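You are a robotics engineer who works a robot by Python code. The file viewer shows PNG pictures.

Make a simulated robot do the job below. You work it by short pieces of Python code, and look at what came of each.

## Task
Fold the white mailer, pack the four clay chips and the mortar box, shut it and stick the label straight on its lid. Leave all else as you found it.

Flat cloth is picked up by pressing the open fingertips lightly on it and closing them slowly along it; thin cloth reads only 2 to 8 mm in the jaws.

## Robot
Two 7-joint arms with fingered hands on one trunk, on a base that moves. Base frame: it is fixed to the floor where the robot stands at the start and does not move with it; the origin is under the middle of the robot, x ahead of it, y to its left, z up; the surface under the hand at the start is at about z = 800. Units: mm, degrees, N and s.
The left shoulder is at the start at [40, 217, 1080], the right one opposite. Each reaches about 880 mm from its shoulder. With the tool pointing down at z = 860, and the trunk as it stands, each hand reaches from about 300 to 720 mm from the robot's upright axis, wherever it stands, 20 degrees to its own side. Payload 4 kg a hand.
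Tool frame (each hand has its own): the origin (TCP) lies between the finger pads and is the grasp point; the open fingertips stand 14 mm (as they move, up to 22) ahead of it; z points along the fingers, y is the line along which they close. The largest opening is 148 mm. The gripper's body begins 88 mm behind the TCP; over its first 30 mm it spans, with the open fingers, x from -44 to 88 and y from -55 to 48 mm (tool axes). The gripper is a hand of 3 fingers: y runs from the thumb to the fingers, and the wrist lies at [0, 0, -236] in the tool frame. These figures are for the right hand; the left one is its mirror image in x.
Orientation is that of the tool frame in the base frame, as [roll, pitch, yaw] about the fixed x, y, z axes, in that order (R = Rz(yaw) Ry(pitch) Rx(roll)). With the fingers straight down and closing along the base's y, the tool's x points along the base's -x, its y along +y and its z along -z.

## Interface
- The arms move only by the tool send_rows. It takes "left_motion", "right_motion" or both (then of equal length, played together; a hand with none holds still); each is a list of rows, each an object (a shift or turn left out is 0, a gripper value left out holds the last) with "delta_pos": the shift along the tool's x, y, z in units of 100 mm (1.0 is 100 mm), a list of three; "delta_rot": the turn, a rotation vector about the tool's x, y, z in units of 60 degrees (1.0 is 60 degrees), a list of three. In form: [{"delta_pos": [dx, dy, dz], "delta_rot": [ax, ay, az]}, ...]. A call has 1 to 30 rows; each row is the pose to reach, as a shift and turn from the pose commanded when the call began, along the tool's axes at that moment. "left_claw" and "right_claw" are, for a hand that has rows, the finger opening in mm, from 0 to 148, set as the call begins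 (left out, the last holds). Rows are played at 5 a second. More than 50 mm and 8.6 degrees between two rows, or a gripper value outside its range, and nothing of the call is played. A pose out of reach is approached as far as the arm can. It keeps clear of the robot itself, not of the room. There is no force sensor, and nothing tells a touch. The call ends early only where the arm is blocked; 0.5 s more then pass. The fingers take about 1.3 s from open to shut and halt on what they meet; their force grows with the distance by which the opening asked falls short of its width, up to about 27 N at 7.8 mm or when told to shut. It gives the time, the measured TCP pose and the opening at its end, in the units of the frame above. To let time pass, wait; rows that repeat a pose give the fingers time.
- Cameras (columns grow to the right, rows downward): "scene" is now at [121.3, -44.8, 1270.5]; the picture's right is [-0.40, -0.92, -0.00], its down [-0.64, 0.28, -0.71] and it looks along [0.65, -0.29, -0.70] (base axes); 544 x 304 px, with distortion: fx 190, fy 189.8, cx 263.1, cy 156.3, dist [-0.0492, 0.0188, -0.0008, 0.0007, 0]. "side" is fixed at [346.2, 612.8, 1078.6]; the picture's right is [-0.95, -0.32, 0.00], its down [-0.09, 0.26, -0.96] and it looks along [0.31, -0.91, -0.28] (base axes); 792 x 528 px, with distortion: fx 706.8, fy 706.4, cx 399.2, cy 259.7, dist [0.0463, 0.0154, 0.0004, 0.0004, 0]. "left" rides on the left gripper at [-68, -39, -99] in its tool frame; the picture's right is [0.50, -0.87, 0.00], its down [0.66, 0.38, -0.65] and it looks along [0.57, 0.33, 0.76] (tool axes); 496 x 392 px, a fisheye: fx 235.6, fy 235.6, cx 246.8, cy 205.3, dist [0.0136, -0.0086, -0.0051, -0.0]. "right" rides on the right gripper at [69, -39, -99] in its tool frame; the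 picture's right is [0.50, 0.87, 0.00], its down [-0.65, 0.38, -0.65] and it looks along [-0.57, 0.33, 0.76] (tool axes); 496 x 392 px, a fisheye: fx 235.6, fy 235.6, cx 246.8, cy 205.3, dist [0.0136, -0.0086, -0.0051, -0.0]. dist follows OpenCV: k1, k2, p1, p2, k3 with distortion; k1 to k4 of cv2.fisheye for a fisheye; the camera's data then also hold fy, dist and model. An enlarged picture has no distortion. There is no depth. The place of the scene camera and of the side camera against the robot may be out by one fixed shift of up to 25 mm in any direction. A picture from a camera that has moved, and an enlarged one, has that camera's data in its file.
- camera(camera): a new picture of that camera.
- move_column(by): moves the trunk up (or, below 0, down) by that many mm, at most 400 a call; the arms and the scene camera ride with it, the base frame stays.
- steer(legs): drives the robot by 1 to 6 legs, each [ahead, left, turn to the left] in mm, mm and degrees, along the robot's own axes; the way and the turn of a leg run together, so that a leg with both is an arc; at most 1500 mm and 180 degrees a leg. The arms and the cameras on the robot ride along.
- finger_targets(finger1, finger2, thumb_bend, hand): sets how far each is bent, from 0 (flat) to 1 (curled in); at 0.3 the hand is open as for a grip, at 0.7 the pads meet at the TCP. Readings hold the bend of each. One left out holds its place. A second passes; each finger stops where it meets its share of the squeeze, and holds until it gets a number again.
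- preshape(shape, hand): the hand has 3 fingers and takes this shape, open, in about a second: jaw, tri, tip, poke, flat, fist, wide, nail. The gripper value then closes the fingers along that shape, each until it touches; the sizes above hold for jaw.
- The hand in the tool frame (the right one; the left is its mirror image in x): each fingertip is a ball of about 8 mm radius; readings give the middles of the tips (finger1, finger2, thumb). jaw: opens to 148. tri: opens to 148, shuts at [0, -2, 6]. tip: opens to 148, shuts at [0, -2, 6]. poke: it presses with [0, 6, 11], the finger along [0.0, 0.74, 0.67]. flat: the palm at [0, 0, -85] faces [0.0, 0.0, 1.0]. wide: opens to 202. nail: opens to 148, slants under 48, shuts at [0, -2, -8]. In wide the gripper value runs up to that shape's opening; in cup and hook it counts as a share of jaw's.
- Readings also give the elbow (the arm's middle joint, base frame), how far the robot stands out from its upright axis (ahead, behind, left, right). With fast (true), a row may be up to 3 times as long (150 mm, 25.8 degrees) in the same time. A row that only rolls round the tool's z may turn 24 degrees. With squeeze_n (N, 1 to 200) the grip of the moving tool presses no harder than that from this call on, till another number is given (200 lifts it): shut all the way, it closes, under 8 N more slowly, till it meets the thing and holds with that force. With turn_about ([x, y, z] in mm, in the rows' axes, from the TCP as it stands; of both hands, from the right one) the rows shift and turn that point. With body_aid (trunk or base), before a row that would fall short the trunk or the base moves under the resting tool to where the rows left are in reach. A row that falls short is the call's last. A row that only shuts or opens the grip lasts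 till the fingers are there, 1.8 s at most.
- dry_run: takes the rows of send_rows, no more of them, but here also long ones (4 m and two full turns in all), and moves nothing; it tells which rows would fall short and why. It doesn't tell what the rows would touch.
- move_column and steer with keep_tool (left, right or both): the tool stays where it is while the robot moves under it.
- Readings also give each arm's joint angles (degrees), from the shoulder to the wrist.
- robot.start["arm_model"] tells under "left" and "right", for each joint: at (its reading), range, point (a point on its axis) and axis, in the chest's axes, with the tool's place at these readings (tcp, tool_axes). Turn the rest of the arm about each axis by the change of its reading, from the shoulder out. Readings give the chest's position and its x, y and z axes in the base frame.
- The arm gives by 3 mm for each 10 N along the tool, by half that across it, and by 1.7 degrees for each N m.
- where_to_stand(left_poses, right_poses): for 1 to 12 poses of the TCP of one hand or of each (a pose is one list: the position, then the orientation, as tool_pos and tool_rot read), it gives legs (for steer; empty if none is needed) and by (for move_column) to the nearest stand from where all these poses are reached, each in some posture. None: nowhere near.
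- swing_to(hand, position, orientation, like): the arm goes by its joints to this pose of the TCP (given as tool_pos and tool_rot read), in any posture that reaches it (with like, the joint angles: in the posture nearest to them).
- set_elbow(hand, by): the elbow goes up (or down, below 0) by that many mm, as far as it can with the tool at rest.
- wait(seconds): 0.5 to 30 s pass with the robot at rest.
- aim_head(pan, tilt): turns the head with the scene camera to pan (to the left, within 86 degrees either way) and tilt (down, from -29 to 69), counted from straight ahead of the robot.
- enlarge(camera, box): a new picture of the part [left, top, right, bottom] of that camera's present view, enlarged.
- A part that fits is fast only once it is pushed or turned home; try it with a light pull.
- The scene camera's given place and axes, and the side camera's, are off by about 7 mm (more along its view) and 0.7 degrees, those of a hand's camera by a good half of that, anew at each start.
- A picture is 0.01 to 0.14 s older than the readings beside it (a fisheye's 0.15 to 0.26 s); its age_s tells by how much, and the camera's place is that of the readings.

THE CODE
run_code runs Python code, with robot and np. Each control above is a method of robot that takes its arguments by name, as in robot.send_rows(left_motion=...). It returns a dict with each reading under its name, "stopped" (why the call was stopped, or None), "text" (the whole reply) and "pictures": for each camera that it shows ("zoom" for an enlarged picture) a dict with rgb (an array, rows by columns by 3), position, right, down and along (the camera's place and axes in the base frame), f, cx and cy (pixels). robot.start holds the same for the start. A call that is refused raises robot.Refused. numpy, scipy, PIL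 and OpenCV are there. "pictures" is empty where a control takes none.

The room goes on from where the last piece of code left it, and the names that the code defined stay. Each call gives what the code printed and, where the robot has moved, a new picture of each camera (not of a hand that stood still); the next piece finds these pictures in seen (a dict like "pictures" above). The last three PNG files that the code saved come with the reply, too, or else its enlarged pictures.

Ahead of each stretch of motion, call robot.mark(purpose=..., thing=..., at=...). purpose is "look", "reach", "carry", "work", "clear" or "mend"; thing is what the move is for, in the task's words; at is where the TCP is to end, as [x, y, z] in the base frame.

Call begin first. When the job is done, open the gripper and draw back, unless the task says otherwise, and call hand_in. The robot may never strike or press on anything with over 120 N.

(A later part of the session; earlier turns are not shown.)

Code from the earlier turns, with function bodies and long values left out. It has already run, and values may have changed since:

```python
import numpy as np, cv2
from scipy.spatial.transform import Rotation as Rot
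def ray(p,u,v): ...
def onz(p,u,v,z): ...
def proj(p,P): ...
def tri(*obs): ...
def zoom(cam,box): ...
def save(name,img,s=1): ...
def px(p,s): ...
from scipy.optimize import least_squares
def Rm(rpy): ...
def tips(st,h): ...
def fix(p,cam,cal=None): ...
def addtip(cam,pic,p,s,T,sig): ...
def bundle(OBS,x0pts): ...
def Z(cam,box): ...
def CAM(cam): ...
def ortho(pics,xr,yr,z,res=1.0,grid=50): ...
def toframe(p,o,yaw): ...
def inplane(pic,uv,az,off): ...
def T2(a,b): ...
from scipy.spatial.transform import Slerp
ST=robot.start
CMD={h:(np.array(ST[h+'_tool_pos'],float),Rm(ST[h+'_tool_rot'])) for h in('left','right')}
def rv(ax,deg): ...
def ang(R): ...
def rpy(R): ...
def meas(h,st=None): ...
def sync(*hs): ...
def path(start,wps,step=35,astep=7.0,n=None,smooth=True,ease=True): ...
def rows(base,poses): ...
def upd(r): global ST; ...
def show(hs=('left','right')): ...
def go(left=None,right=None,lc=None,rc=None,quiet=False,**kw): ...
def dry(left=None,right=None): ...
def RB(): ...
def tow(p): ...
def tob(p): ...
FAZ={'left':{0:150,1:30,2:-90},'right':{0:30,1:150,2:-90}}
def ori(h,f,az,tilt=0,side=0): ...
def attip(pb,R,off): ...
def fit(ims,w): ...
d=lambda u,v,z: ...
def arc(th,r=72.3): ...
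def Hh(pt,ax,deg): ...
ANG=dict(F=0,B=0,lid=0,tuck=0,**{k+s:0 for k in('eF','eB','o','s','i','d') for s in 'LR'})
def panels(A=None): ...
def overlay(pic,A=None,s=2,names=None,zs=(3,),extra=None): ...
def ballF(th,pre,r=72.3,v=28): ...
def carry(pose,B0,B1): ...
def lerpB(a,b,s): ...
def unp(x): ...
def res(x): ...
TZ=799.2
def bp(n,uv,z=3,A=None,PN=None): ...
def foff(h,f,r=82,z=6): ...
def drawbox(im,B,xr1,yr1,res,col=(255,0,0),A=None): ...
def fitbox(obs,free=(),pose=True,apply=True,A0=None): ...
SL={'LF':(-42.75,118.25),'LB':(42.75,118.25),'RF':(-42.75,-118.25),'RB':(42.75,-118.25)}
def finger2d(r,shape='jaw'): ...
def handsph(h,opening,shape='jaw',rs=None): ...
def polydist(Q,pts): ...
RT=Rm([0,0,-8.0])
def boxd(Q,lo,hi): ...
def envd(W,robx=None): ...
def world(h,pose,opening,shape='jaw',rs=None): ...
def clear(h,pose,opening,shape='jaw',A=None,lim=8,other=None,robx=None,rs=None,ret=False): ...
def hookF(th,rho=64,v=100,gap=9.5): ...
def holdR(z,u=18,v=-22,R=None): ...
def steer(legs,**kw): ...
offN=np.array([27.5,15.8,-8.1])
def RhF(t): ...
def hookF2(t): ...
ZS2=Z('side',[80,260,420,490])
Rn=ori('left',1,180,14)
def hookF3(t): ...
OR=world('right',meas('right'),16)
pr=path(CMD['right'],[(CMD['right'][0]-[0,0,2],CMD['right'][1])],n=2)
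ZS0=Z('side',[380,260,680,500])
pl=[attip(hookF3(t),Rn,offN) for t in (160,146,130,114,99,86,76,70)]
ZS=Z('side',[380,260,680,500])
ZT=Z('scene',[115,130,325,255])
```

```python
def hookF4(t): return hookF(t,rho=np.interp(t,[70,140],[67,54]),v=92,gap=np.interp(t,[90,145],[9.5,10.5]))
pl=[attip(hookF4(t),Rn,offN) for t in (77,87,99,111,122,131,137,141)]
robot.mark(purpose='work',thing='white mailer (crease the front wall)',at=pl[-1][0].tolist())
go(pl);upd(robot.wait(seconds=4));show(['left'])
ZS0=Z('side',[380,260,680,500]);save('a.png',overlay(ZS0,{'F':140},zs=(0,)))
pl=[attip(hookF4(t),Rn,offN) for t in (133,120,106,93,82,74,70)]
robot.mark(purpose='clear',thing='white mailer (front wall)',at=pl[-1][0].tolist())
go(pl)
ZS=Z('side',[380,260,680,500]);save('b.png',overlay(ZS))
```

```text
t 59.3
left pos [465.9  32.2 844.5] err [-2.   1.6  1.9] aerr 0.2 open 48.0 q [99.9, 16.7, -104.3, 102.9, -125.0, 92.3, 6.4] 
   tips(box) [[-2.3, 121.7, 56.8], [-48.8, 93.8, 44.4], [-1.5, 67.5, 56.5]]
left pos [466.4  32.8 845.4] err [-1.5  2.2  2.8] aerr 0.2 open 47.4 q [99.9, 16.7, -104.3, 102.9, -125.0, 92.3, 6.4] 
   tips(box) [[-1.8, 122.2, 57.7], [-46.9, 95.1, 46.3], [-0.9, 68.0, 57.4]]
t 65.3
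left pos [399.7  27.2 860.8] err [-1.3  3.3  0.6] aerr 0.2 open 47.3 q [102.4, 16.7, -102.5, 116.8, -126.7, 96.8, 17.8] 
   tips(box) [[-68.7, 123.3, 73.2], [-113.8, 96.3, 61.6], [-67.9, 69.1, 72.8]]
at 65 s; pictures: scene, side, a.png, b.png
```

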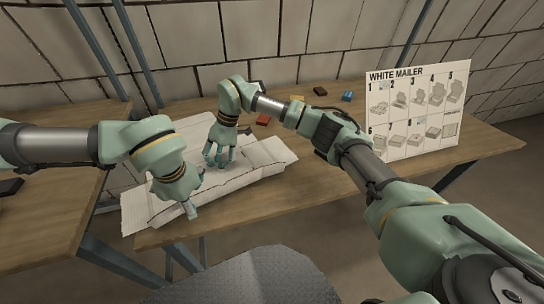

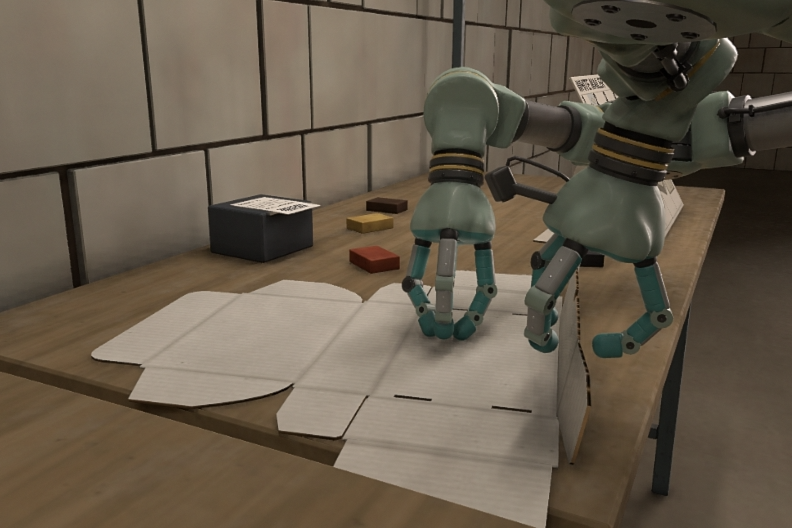

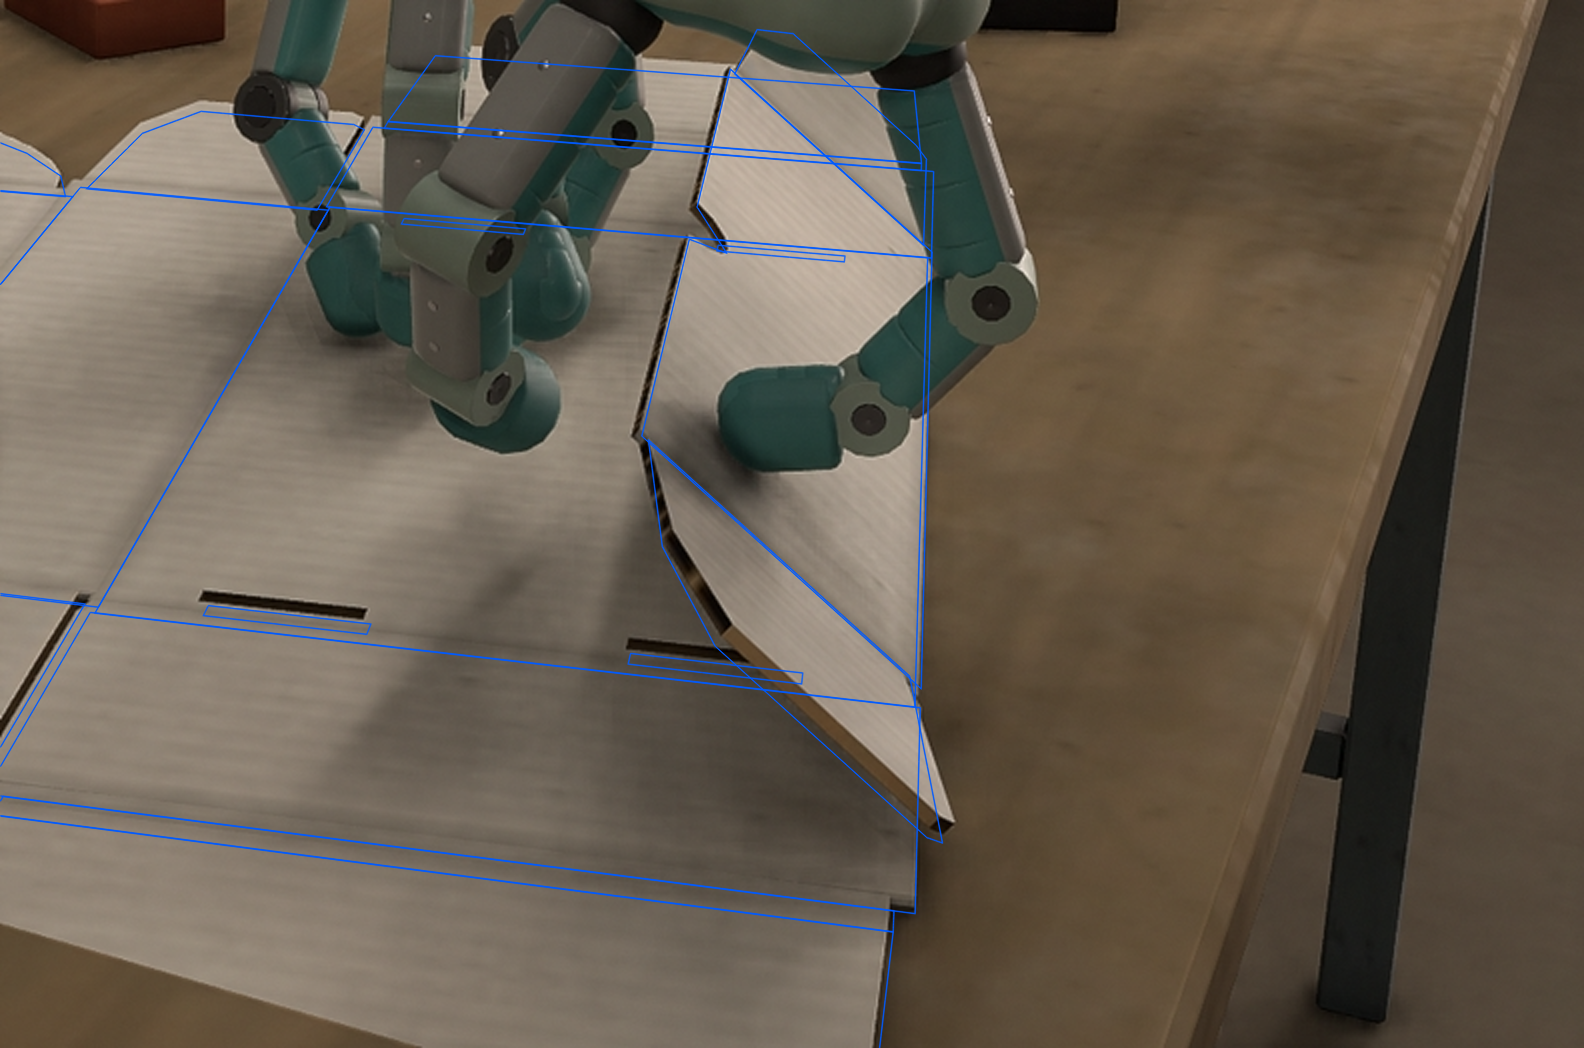

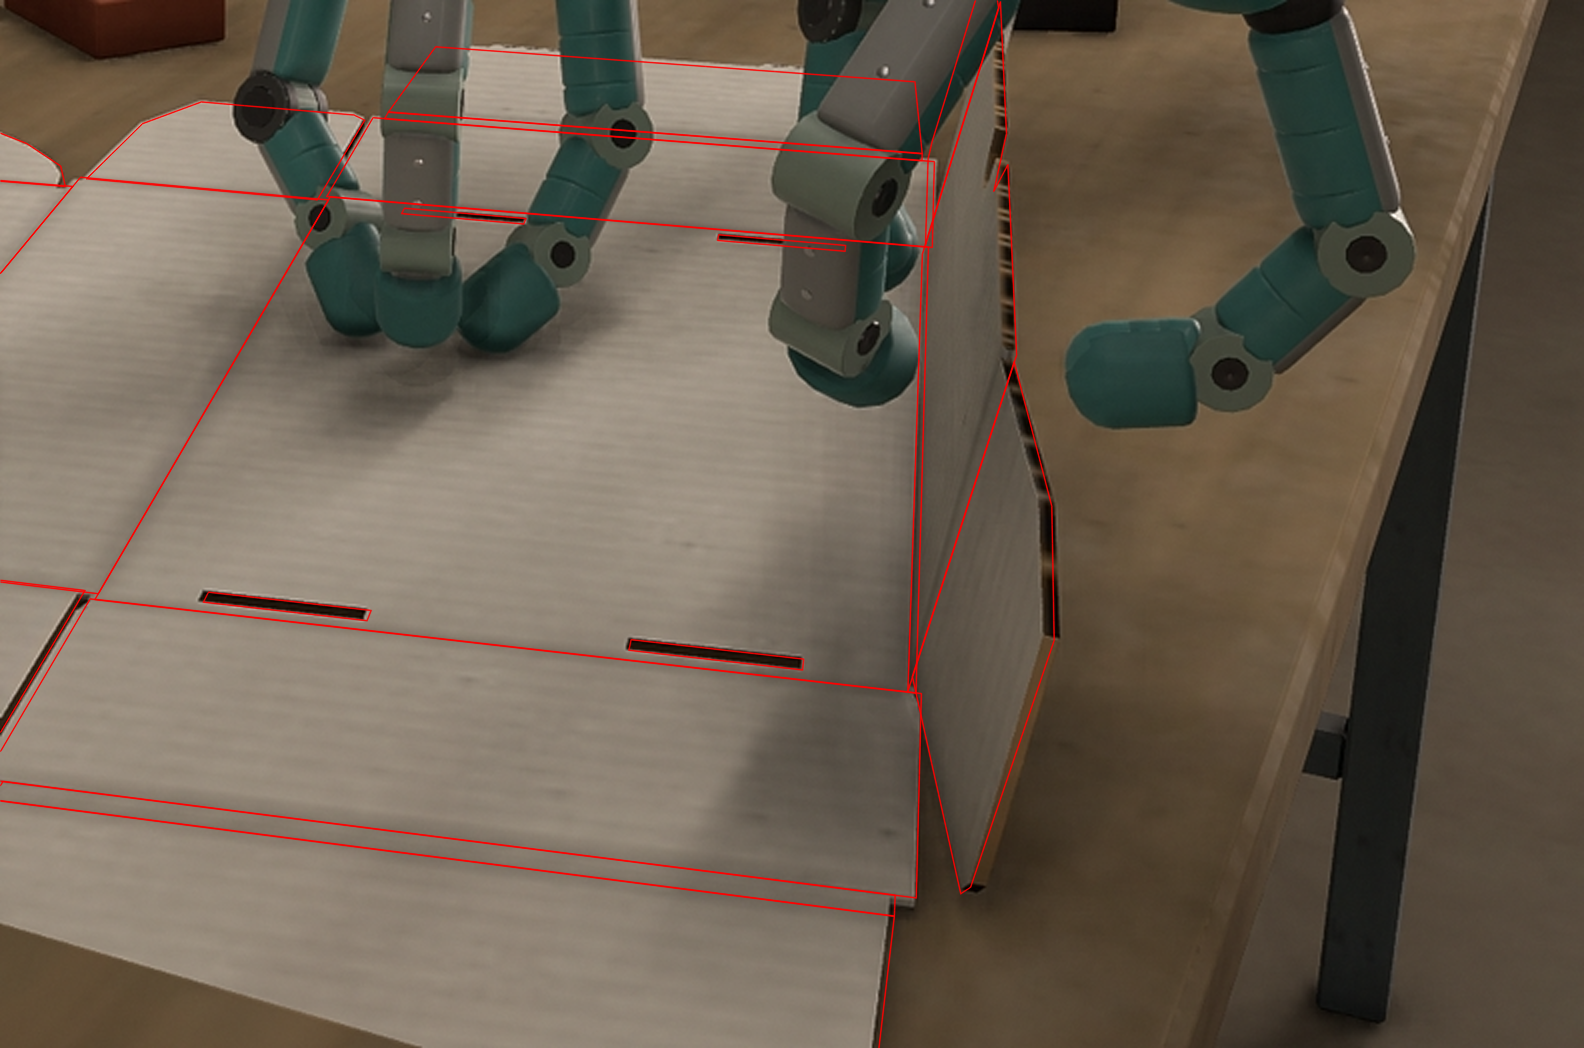

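```python
fitbox([(ZS,2,(1044,636),'eFL',(-136,198),3),(ZS,2,(997,160),'F',(-153.3,11),3),(ZS,2,(1001,360),'F',(-153.3,122),3),(ZS,2,(972,884),'eFL',(-88,198),3)],free=['F','eFL'],pose=False)
ANG.update(eFR=-9,B=0,lid=0)
AM=robot.start['arm_model']
def chest(st=None):
    st=st or ST;return np.array(st['chest position'],float),np.array(st['chest axes'],float).T
def fk(h,q,ch=None):
    m=AM[h];T=np.eye(4);pts=[]
    for i in range(7):
        pts.append(T[:3,:3]@np.array(m['point'][i])+T[:3,3]);T=T@Hh(m['point'][i],m['axis'][i],q[i]-m['at'][i])
    c,Rc=ch or chest();U,_,Vt=np.linalg.svd(np.array(m['tool_axes']).T)
    return c+Rc@(T[:3,:3]@np.array(m['tcp'])+T[:3,3]),Rc@T[:3,:3]@U@Vt,c+np.array(pts)@Rc.T
for h in('left','right'):
    p,R,pts=fk(h,ST[h+'_joint angles']);print(p,meas(h)[0],ang(R.T@meas(h)[1]),pts[3],ST[h+'_elbow'])
def ik(h,pose,q0,ch=None):
    lim=np.array(AM[h]['range']);q0=np.clip(np.array(q0,float),lim[:,0]+1,lim[:,1]-1)
    def res(q):
        p,R,_=fk(h,q,ch);return np.r_[p-pose[0],np.degrees(Rot.from_matrix(R.T@pose[1]).as_rotvec())*3,(q-q0)*0.03]
    s=least_squares(res,q0,bounds=(lim[:,0],lim[:,1]));return s.x,np.linalg.norm(s.fun[:6])
def frameR(h,f,a,rad):
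    """a: unit vector tip->wrist, rad: where finger f lies (made square to a); box frame"""
    a=np.array(a,float);a/=np.linalg.norm(a);rad=np.array(rad,float);rad=rad-a*(rad@a);rad/=np.linalg.norm(rad);z=-a
    t=np.radians(FAZ[h][f]);x=np.cos(t)*rad-np.sin(t)*np.cross(z,rad)
    return RB()@np.stack([x,np.cross(z,x),z],1)
def panB(B): b=np.radians(B);return np.array([np.cos(b),0,np.sin(b)]),np.array([0,1.,0]),np.array([-np.sin(b),0,np.cos(b)])
def hookB(B,s=None,v=None,gap=9.5,g=1,h='left'):
    es,ev,n=panB(B);ev=ev*g
    tau=np.radians(np.interp(B,[0,30,60,90,120,140],[31,42,62,85,103,110]));phi=np.radians(np.interp(B,[0,30,60,90,120,140],[120,92,60,50,52,55]))
    e=np.cos(phi)*es+np.sin(phi)*ev;a=np.cos(tau)*n+np.sin(tau)*e;rad=np.cos(tau)*e-np.sin(tau)*n
    s=np.interp(B,[0,40,140],[187,180,165]) if s is None else s;v=np.interp(B,[0,8,25,60],[170.5,168,162,155]) if v is None else v
    return attip(np.array([81.3,0,1.5])+s*es+v*ev-gap*n,frameR(h,1,a,rad),offN)
ch=(chest()[0]+[65,0,0],chest()[1]);q=ST['left_joint angles'];OR=world('right',meas('right'),16)
for B in(0,5,15,30,45,60,75,90,120,140):
    ps=hookB(B);q,e=ik('left',ps,q,ch);print(B,q.round(),round(e,1),fk('left',q,ch)[2][3],clear('left',ps,47,'nail',{'B':B},other=OR,robx=17,lim=10),'|',clear('right',meas('right'),16,A={'B':B},lim=0))
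```

```text
fit [490.4 -60. ] yaw 5.78 {'F': np.float64(80.1), 'eFL': np.float64(-7.7)} res mm [0.1 0.4 1.7 0.3]
[396.7  27.8 863.3] [399.7  27.2 860.8] 0.3403514764704093 [ 346.8  294.9 1151. ] [344.7, 293.1, 1150.9]
[526.9 -77.  824.2] [530.1 -78.4 821.7] 0.21219988670425527 [ 328.5 -343.3  997.9] [327.6, -345.6, 994.9]
0 [  81.   14.  -81.   35. -101.   72. -119.] 0.2 [ 417.7  279.3 1026.3] table:tip1=1.5 table:f1_2=5.7 lid:tip2=6.9 lid:f2_2=7.9 dL:tip1=-0.1 dL:f1_2=1 | 
5 [  80.   20.  -80.   47. -102.   67. -118.] 0.0 [ 410.   312.9 1024.8] table:tip1=3.4 table:f1_2=5.5 lid:tip2=7.9 lid:f2_2=9.3 dL:tip1=-0.1 dL:f1_2=1.2 | 
15 [  79.   27.  -77.   62. -103.   61. -121.] 0.0 [ 394.7  356.6 1022.2] dL:tip1=-0.1 dL:f1_2=1.6 | 
30 [  78.   34.  -74.   76. -102.   55. -134.] 0.0 [ 374.1  398.1 1021.7] dL:tip1=-0.1 dL:f1_2=2.3 | 
45 [  77.   39.  -70.   83.  -94.   58. -160.] 0.0 [ 358.2  423.4 1021.9] dL:tip1=-0.2 dL:f1_2=3.3 | 
60 [  85.   43.  -79.   92.  -90.   57. -172.] 11.3 [ 347.5  445.2 1063. ] dL:tip1=-0.2 dL:f1_2=4.2 | 
75 [  92.   49.  -88.  106.  -90.   49. -172.] 23.9 [ 324.4  471.9 1090.9] dL:tip1=-0.2 dL:f1_2=5.1 | 
90 [ 106.   51. -104.  117.  -90.   40. -172.] 31.2 [ 305.3  483.9 1140.8] dL:tip1=-0.3 dL:f1_2=5.7 | B:f2_1=-10.3 B:f2_0=-9.4 lid:wrist=-15.2 lid:palm=-8 tuck:wrist=-15.8 dR:wrist=-13.3
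120 [ 131.   44. -147.  132.  -94.    2. -172.] 16.6 [ 281.7  462.2 1240.7] dL:tip1=-0.3 dL:f1_2=6.1 | B:f2_2=-9.7 B:f2_1=-5 lid:palm=-14.4 lid:f1_0=-9.4 dR:cam=-4.9
140 [ 113.   56. -132.  138. -129.   18. -171.] 0.1 [ 272.8  508.4 1150.3] dL:tip1=-0.3 dL:f1_2=6.1 | B:f1_2=-8.4 B:f2_2=-7.4 lid:f0_0=-10.7 lid:f1_2=-0.7
at 65 s; pictures: none, as the robot has not moved
```

```python
lf0=fix(robot.start['pictures']['left'],'left')
for uv in[(5,188),(25,222),(12,238),(32,258),(47,248),(10,262)]: print(uv,onz(lf0,*uv,890))
def hookB(B,s=None,v=None,gap=9.5,f=0):
    es,ev,n=panB(B)
    tau=np.radians(np.interp(B,[0,30,60,90,120,140],[31,42,62,85,103,110]));phi=np.radians(np.interp(B,[0,30,60,90,120,140],[120,92,60,50,52,55]))
    e=np.cos(phi)*es+np.sin(phi)*ev;a=np.cos(tau)*n+np.sin(tau)*e;rad=np.cos(tau)*e-np.sin(tau)*n
    s=np.interp(B,[0,40,140],[187,180,165]) if s is None else s;v=np.interp(B,[0,8,25,60],[170.5,168,162,155]) if v is None else v
    return attip(np.array([81.3,0,1.5])+s*es+v*ev-gap*n,frameR('left',f,a,rad),foff('left',f,31.3,-8.1))
for f in(0,2):
    q=ST['left_joint angles'];print('finger',f)
    for B in(0,15,30,45,60,75,90,120,140):
        ps=hookB(B,f=f);q,e=ik('left',ps,q,ch);print(B,q.round(),round(e,1),fk('left',q,ch)[2][3],[o for o in clear('left',ps,47,'nail',{'B':B},other=OR,robx=17,lim=22,ret=True) if o[1][:2] not in('ti','f0','f1','f2') or o[0] in('other','hand','F','eFL')])
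a=Z('right',[30,270,400,392]);save('a.png',a,2.5)
b=Z('scene',[0,100,140,260]);save('b.png',b,2)
```

```text
(5, 188) [612.2 418.4 890. ]
(25, 222) [536.5 461.7 890. ]
(12, 238) [546.4 600.7 890. ]
(32, 258) [470.6 612.3 890. ]
(47, 248) [461.1 486.6 890. ]
(10, 262) [517.7 805.7 890. ]
finger 0
0 [  80.   14.  -78.   35. -105.   73.    1.] 0.1 [ 417.1  278.9 1022. ] [('other', 'cam', -28.0), ('other', 'palm', 14.2)]
15 [  77.   26.  -73.   62. -107.   63.   -2.] 0.0 [ 393.8  354.9 1013.7] []
30 [  76.   33.  -70.   76. -105.   58.  -14.] 0.0 [ 373.5  395.8 1012. ] []
45 [ 75.  38. -67.  83. -97.  60. -41.] 0.0 [ 358.2  420.8 1013.1] []
60 [ 79.  41. -68.  88. -94.  68. -61.] 0.0 [ 352.6  434.2 1033.8] []
75 [ 78.  45. -67.  97. -92.  68. -71.] 0.0 [ 335.1  456.4 1035.3] []
90 [ 79.  48. -67. 106. -93.  70. -78.] 0.0 [ 321.2  472.7 1042.5] []
120 [  73.   57.  -68.  126. -100.   61.  -86.] 0.0 [ 277.5  508.4 1027.5] []
140 [  65.   61.  -71.  138. -118.   52.  -86.] 0.0 [ 246.9  524.4 1005.3] []
finger 2
0 [  84.   -0. -147.    2. -164.  -79.  -38.] 7.6 [ 420.9  200.5 1016.5] [('other', 'palm', 14.2)]
15 [  86.    2. -140.    2. -157.  -85.  -61.] 36.9 [ 424.1  214.4 1035. ] []
30 [  88.    5. -134.    2. -150.  -95.  -82.] 59.8 [ 425.5  226.8 1049.2] []
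45 [  90.    7. -128.    2. -143. -109. -100.] 70.5 [ 425.8  237.2 1058.9] []
60 [  92.    6. -126.    2. -139. -125. -108.] 80.4 [ 426.7  231.7 1077.5] []
75 [  93.    6. -122.    2. -133. -140. -112.] 100.2 [ 426.7  231.3 1082.5] []
90 [  93.    5. -118.    2. -125. -157. -109.] 122.6 [ 426.9  222.7 1086. ] []
120 [ 130.   33. -147.  104. -164.  -51. -172.] 80.8 [ 318.6  401.8 1264.5] []
140 [ 127.   28. -147.  102. -164.  -58. -172.] 142.4 [ 339.2  374.1 1260.1] []
at 65 s; pictures: a.png, b.png
```

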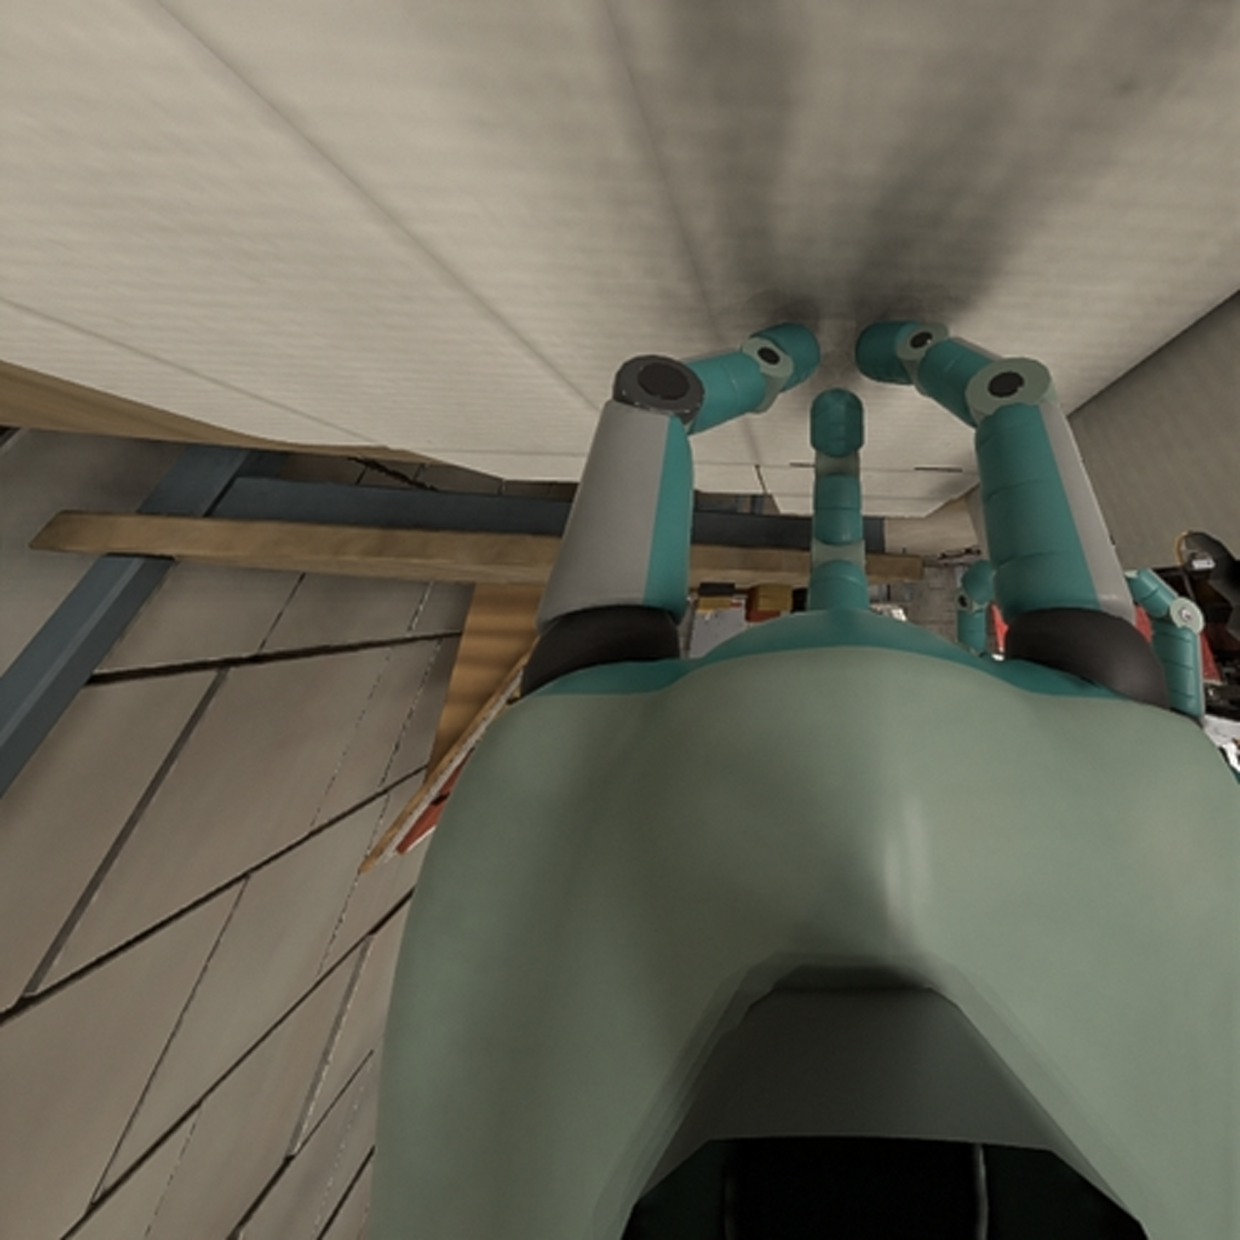

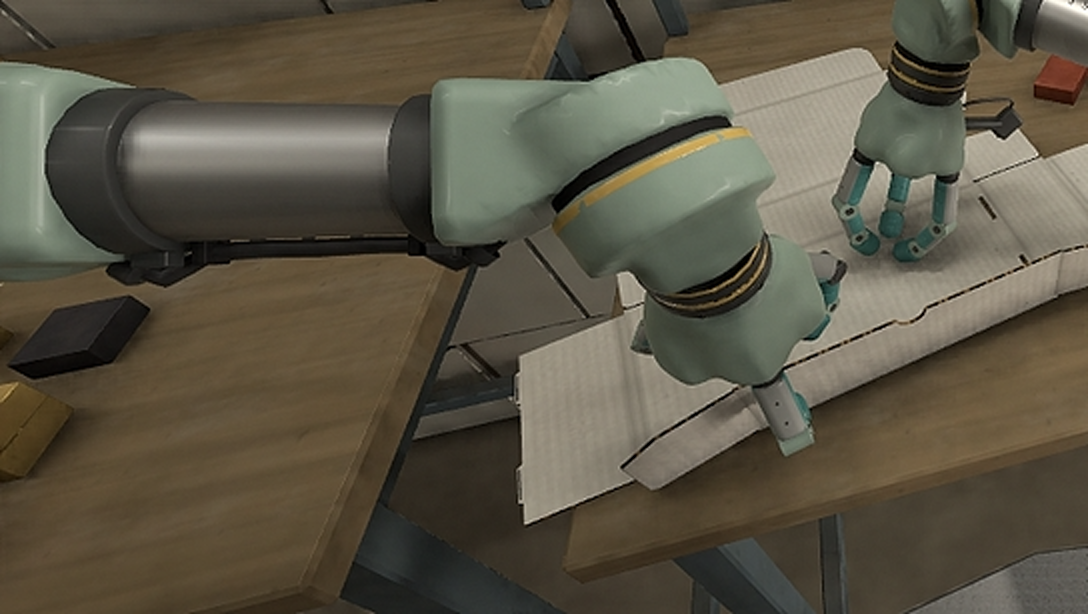

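```python
q=np.array([81,14,-81,35,-101,72,121.])
for B in(0,5,15,30,45,60,75,90,120,140):
    ps=hookB(B,f=2);q,e=ik('left',ps,q,ch);print(B,q.round(),round(e,1),fk('left',q,ch)[2][3],clear('left',ps,47,'nail',{'B':B},other=OR,robx=17,lim=14))
for v,z in((188,25),(188,-8),(170.5,-8)):
    ps=hookB(0,v=v,gap=1.5-z,f=2);print(v,z,clear('left',ps,47,'nail',other=OR,robx=17,lim=25))
# table edges from the right camera and scene
sc=Z('scene',[110,100,200,165]);save('a.png',overlay(sc,s=2,extra=[np.array([351.6,181.5,TZ])+RT@[a,0,0] for a in range(200,700,50)]+[np.array([351.6,181.5,882])+RT@[a,84,0] for a in range(200,700,50)]))
sd=Z('side',[0,300,400,480]);save('b.png',overlay(sd,s=2,extra=[np.array([351.6,181.5,TZ])+RT@[a,0,0] for a in range(200,700,50)]+[np.array([351.6,181.5,882])+RT@[a,84,0] for a in range(200,700,50)]))
```

```text
0 [  81.   14.  -81.   35. -101.   72.  121.] 0.0 [ 417.6  279.4 1026. ] table:tip2=1.7 table:f2_2=5.9 lid:tip0=6.9 lid:f0_2=7.8 dL:tip2=0.2 dL:f2_2=1.2
5 [  80.   20.  -80.   47. -102.   67.  122.] 0.0 [ 409.8  313.5 1024.4] table:tip2=3.4 table:f2_2=5.7 lid:tip0=7.8 lid:f0_2=9.1 dL:tip2=0.2 dL:f2_2=1.4
15 [  79.   27.  -77.   62. -103.   61.  119.] 0.0 [ 394.5  356.9 1021.7] lid:tip0=10.2 lid:f0_2=11.8 dL:tip2=0.2 dL:f2_2=1.9
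30 [  78.   34.  -74.   76. -102.   55.  106.] 0.0 [ 374.   398.3 1021.2] dL:tip2=0.2 dL:f2_2=2.5
45 [ 77.  39. -70.  83. -94.  58.  80.] 0.0 [ 358.2  423.4 1021.5] dL:tip2=0.2 dL:f2_2=3.6
60 [ 81.  41. -71.  88. -91.  66.  59.] 0.0 [ 352.1  436.5 1041.7] dL:tip2=0.2 dL:f2_2=4.6
75 [ 80.  45. -70.  97. -90.  66.  49.] 0.0 [ 334.3  458.6 1043.2] dL:tip2=0.2 dL:f2_2=5.5
90 [ 81.  49. -70. 106. -91.  68.  42.] 0.0 [ 320.2  474.7 1050.5] dL:tip2=0.1 dL:f2_2=6.1
120 [ 76.  57. -71. 126. -99.  58.  35.] 0.0 [ 277.2  510.  1035.7] dL:tip2=0.1 dL:f2_2=6.5
140 [  68.   62.  -74.  138. -118.   50.   35.] 0.0 [ 247.8  525.5 1012.7] dL:tip2=0.1 dL:f2_2=6.5
188 25 other:palm=10.1 other:f2_0=13.6 dL:tip2=15.9 dL:f2_2=16.4
188 -8 table:tip0=8.1 table:f0_2=10.7 other:palm=-2.8 other:f2_0=13.6 lid:f0_2=15.8 lid:tip0=19.3 dL:tip2=4.7 dL:tip0=5.1
170.5 -8 table:tip2=1.7 table:f2_2=5.9 other:palm=14.2 lid:tip0=6.9 lid:f0_2=7.8 dL:tip2=0.2 dL:f2_2=1.2
at 65 s; pictures: a.png, b.png
```

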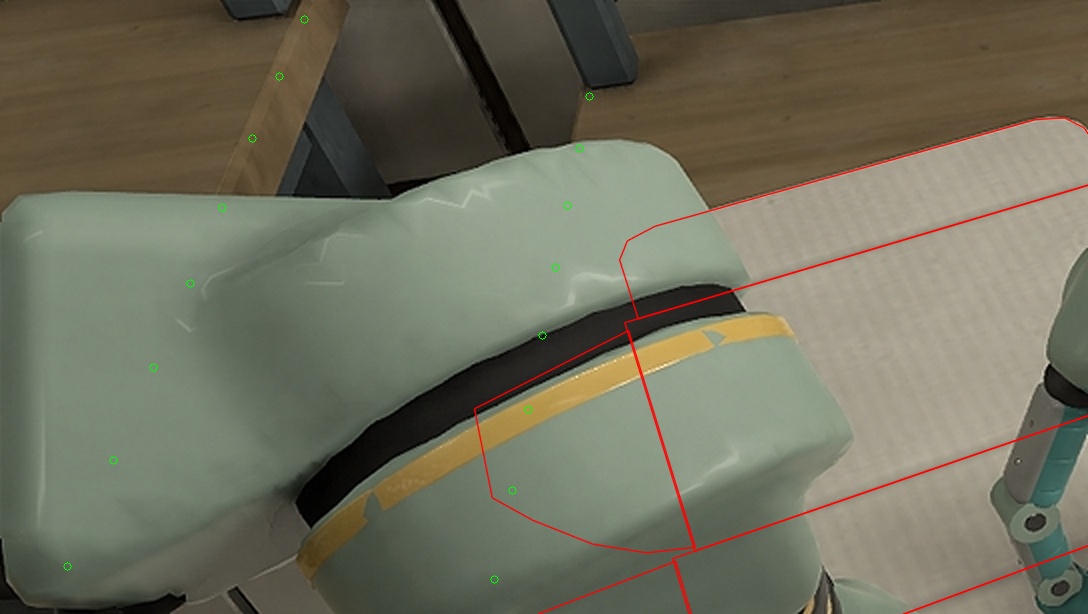

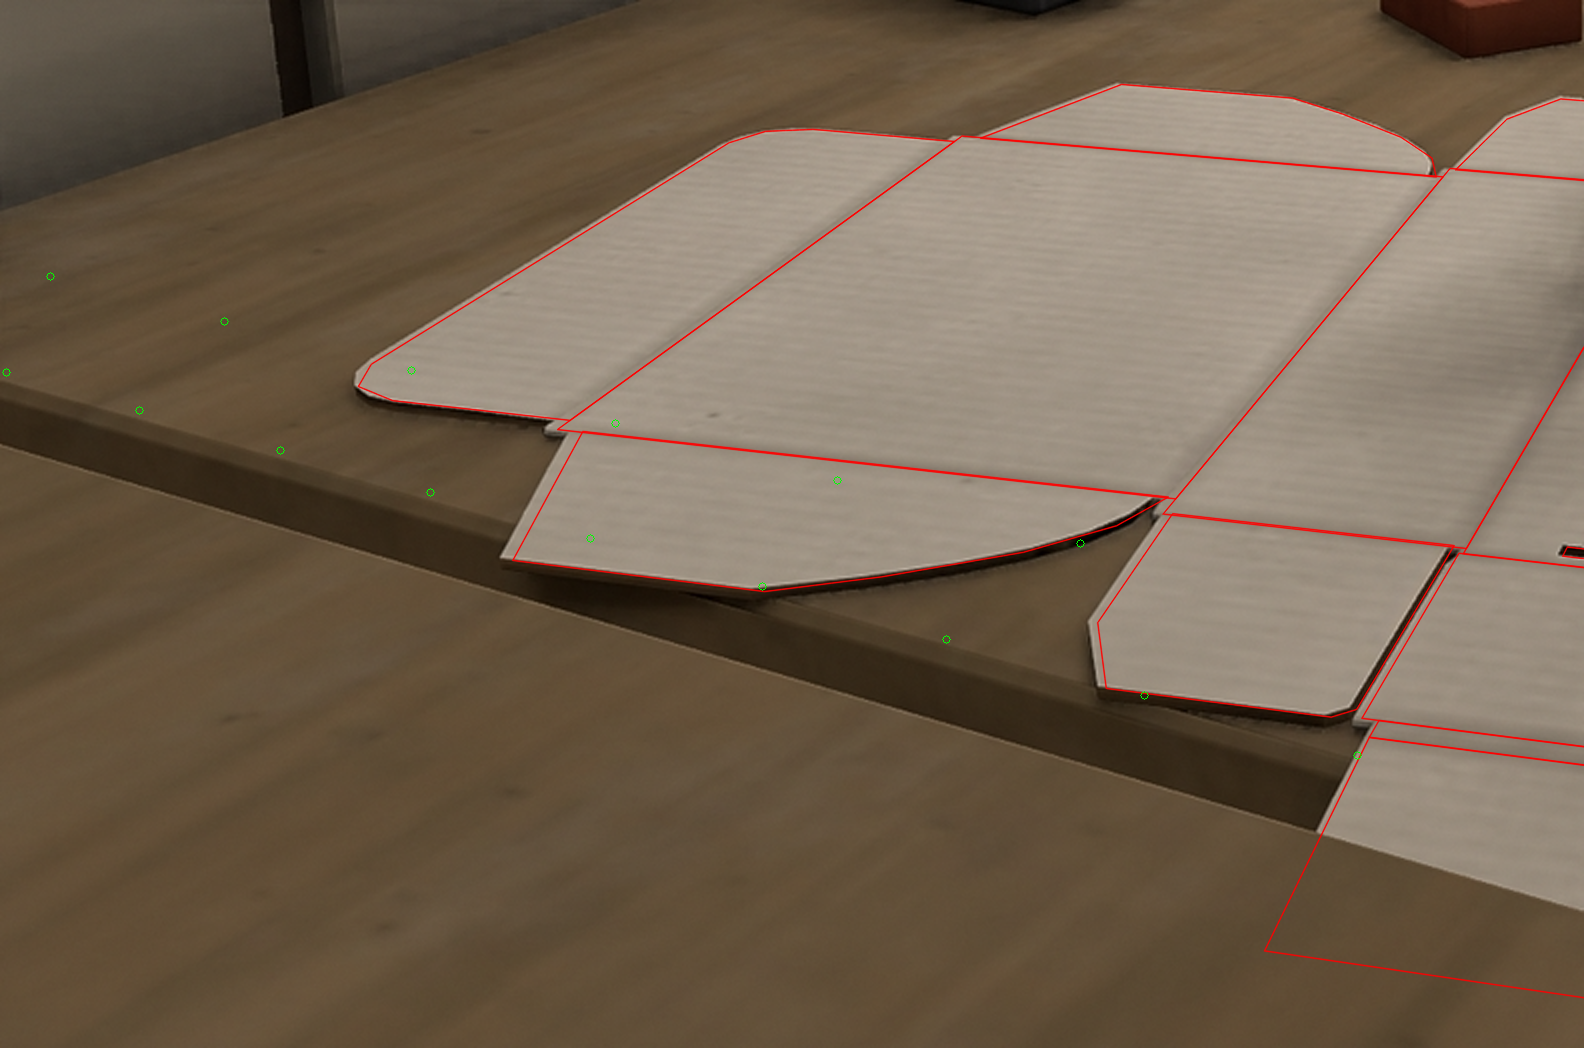

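```python
def envd(W,robx=None):
    Q=(W-[351.6,181.5,0])@RT;robx=ST['robot x, y, heading'][0] if robx is None else robx;roby=ST['robot x, y, heading'][1]
    Qb=W-[robx+5.5,roby+2.6,0]
    return {'table':boxd(Q,[-2,-1500,TZ-30],[690,4.5,TZ]),'other':boxd(Q,[-8,96,700],[700,900,882]),'belly':boxd(Qb,[-100,-85,0],[165,85,890])-70,'wall':700-Q[:,0]}
sync('left')
hv=hookB(0,s=190,v=187,gap=-42,f=2);hv=(hv[0]-[60,0,0],hv[1])
p0,R0=CMD['left']
pl=path(CMD['left'],[(p0+[-3,3,38],R0),((p0+hv[0])/2+[-20,10,60],Slerp([0,1],Rot.from_matrix([R0,hv[1]]))(0.5).as_matrix()),hv],step=40,astep=7.5)
OR=world('right',meas('right'),16)
for ps in pl: print(clear('left',ps,47,'nail',other=OR,lim=15),end=' ; ')
pr=[(CMD['right'][0]+[0,0,3],CMD['right'][1]),(CMD['right'][0]+[0,0,6],CMD['right'][1])]
dry(pl,pr)
```

```text
;  ;  ;  ;  ;  ;  ;  ;  ;  ;  ;  ;  ;  ;  ;  ;  ;  ;  ;  ;  ;  ;  ;  ;  ;  ;  ;  ;  ;  ; left hand would fall short: row 24, 25, 26, 27, 28, 29, 30 (row 24: joint 7 at its end (1 is at the shoulder); short by 6.0 mm and 3.0 degrees; another posture of the arm reaches the last pose; with body_aid the robot looks for a place from which the rows are in reach)
left fingertips at the last pose, as now bent (base frame): [[684.0, 104.0, 867.0], [727.0, 135.0, 867.0], [682.0, 152.0, 843.0]]
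right fingertips at the last pose, as now bent (base frame): [[515.0, -86.0, 810.0], [525.0, -61.0, 819.0], [542.0, -81.0, 810.0]]
at 65 s; pictures: scene, side
```

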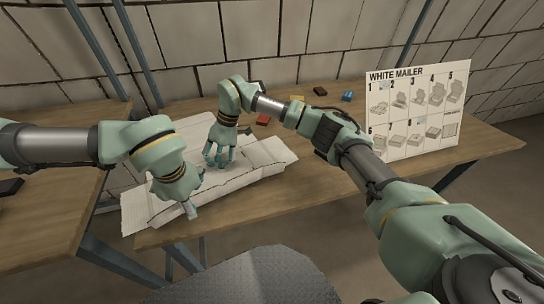

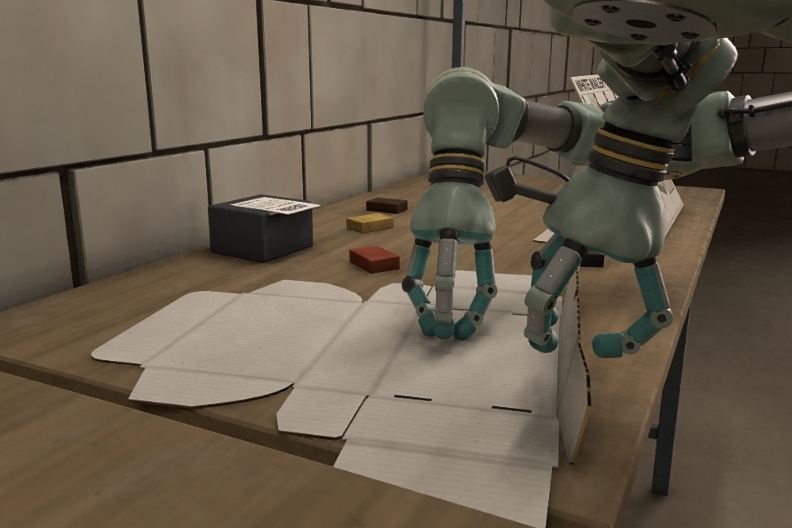

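```python
Rmid=ori('left',2,30,10,8)
pl=path(CMD['left'],[(p0+[-3,3,38],rv([0,0,1],8)@R0),((p0+hv[0])/2+[-20,10,55],Rmid),hv],step=40,astep=8.2,ease=False)
for ps in pl: print(clear('left',ps,47,'nail',other=OR,lim=15),end=';')
r=dry(pl,pr)
if 'every row' in r['text']:
    robot.mark(purpose='reach',thing='white mailer (overhanging lid flap)',at=(hv[0]+[60,0,0]).tolist())
    go(pl,pr)
    r=steer([[60,0,0]],keep_tool='right');show();print(ST['left_elbow'],ST['right_elbow'])
    ZS=Z('side',[60,240,600,528]);save('b.png',overlay(ZS,extra=list(tips(ST,'left'))))
    save('a.png',overlay(CAM('left'),s=2.5))
```

```text
;;;;;;;;;;;;;;;;;;;;;;;left hand would fall short: row 23 (row 23: the arm is stretched; short by 20.0 mm and 328.0 degrees; another posture of the arm reaches the last pose; with body_aid the robot looks for a place from which the rows are in reach)
left fingertips at the last pose, as now bent (base frame): [[684.0, 104.0, 867.0], [727.0, 135.0, 867.0], [682.0, 152.0, 843.0]]
right fingertips at the last pose, as now bent (base frame): [[515.0, -86.0, 810.0], [525.0, -61.0, 819.0], [542.0, -81.0, 810.0]]
at 65 s; pictures: scene, side
```

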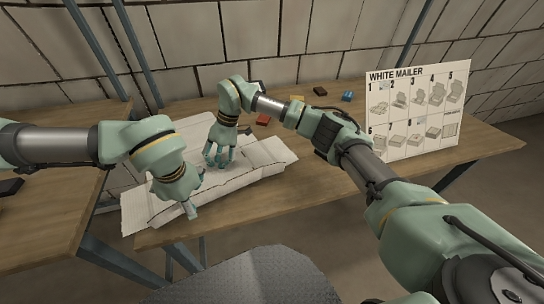

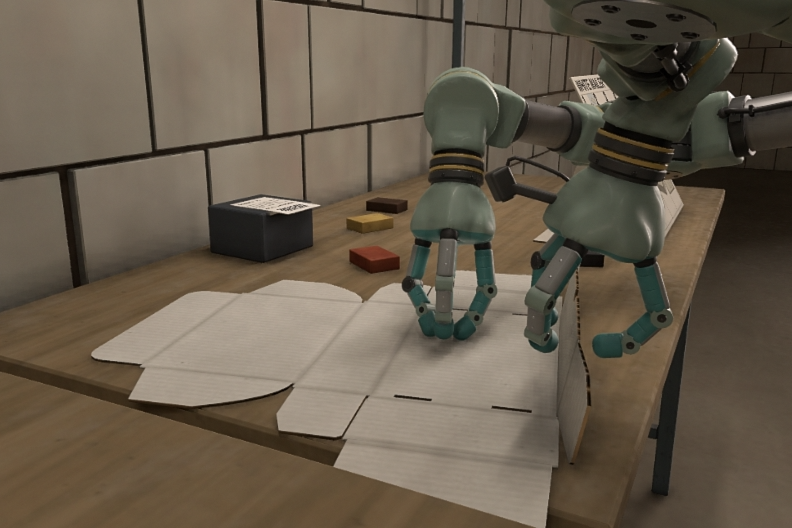

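```python
def rows(base,poses):
    p0,R0=base;out=[];prev=np.zeros(3)
    for p,R in poses:
        w=np.degrees(Rot.from_matrix(R0.T@R).as_rotvec());th=np.linalg.norm(w)
        if th>90:
            w2=w*(th-360)/th
            if np.linalg.norm(w2-prev)<np.linalg.norm(w-prev): w=w2
        prev=w;out.append({'delta_pos':(R0.T@(np.array(p)-p0)/100).tolist(),'delta_rot':(w/60).tolist()})
    return out
r=dry(pl,pr)
if 'every row' in r['text']:
    robot.mark(purpose='reach',thing='white mailer (overhanging lid flap)',at=(hv[0]+[60,0,0]).tolist())
    go(pl,pr)
    r=steer([[60,0,0]],keep_tool='right');show();print(ST['left_elbow'],ST['right_elbow'])
    ZS=Z('side',[60,240,600,528]);save('b.png',overlay(ZS,extra=list(tips(ST,'left'))))
    save('a.png',overlay(CAM('left'),s=2.5))
```

```text
every row is in reach
left fingertips at the last pose, as now bent (base frame): [[684.0, 104.0, 867.0], [727.0, 135.0, 867.0], [682.0, 152.0, 843.0]]
right fingertips at the last pose, as now bent (base frame): [[515.0, -86.0, 810.0], [525.0, -61.0, 819.0], [542.0, -81.0, 810.0]]
t 70.5
left pos [702.4 127.4 851.5] err [ 2.8 -0.8 -0.4] aerr 0.1 open 47.3 q [82.9, 15.5, -70.9, 36.0, -112.8, 81.6, 118.2] 
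   tips(box) [[211.2, 143.5, 67.4], [258.0, 170.0, 67.5], [214.6, 191.6, 42.7]]
right pos [528.5 -79.2 822.1] err [-1.3 -0.7  4.3] aerr 0.5 open 16.2 q [74.1, 25.1, -67.4, 76.7, -124.7, 105.8, 35.3] 
   tips(box) [[22.9, -29.1, 14.2], [35.1, -6.6, 23.2], [49.9, -26.9, 13.7]]
steer None [12.7, 4.1, -0.0] 72.5
left pos [761.  127.7 852.5] err [ 2.8 -0.8 -0.4] aerr 0.1 open 47.3 q [82.9, 15.5, -71.0, 35.9, -112.8, 81.8, 118.1] 
   tips(box) [[269.5, 137.9, 68.4], [316.4, 164.4, 68.5], [272.9, 186.0, 43.7]]
right pos [527.3 -78.1 821.8] err [-1.3 -0.7  4.3] aerr 0.5 open 16.7 q [70.3, 30.8, -65.7, 94.7, -126.1, 105.9, 46.5] 
   tips(box) [[22.4, -27.2, 14.0], [34.0, -5.3, 22.9], [50.0, -27.0, 14.1]]
[412.0, 286.6, 1045.8] [364.5, -382.5, 982.3]
at 73 s; pictures: scene, right, left, side, b.png, a.png
```

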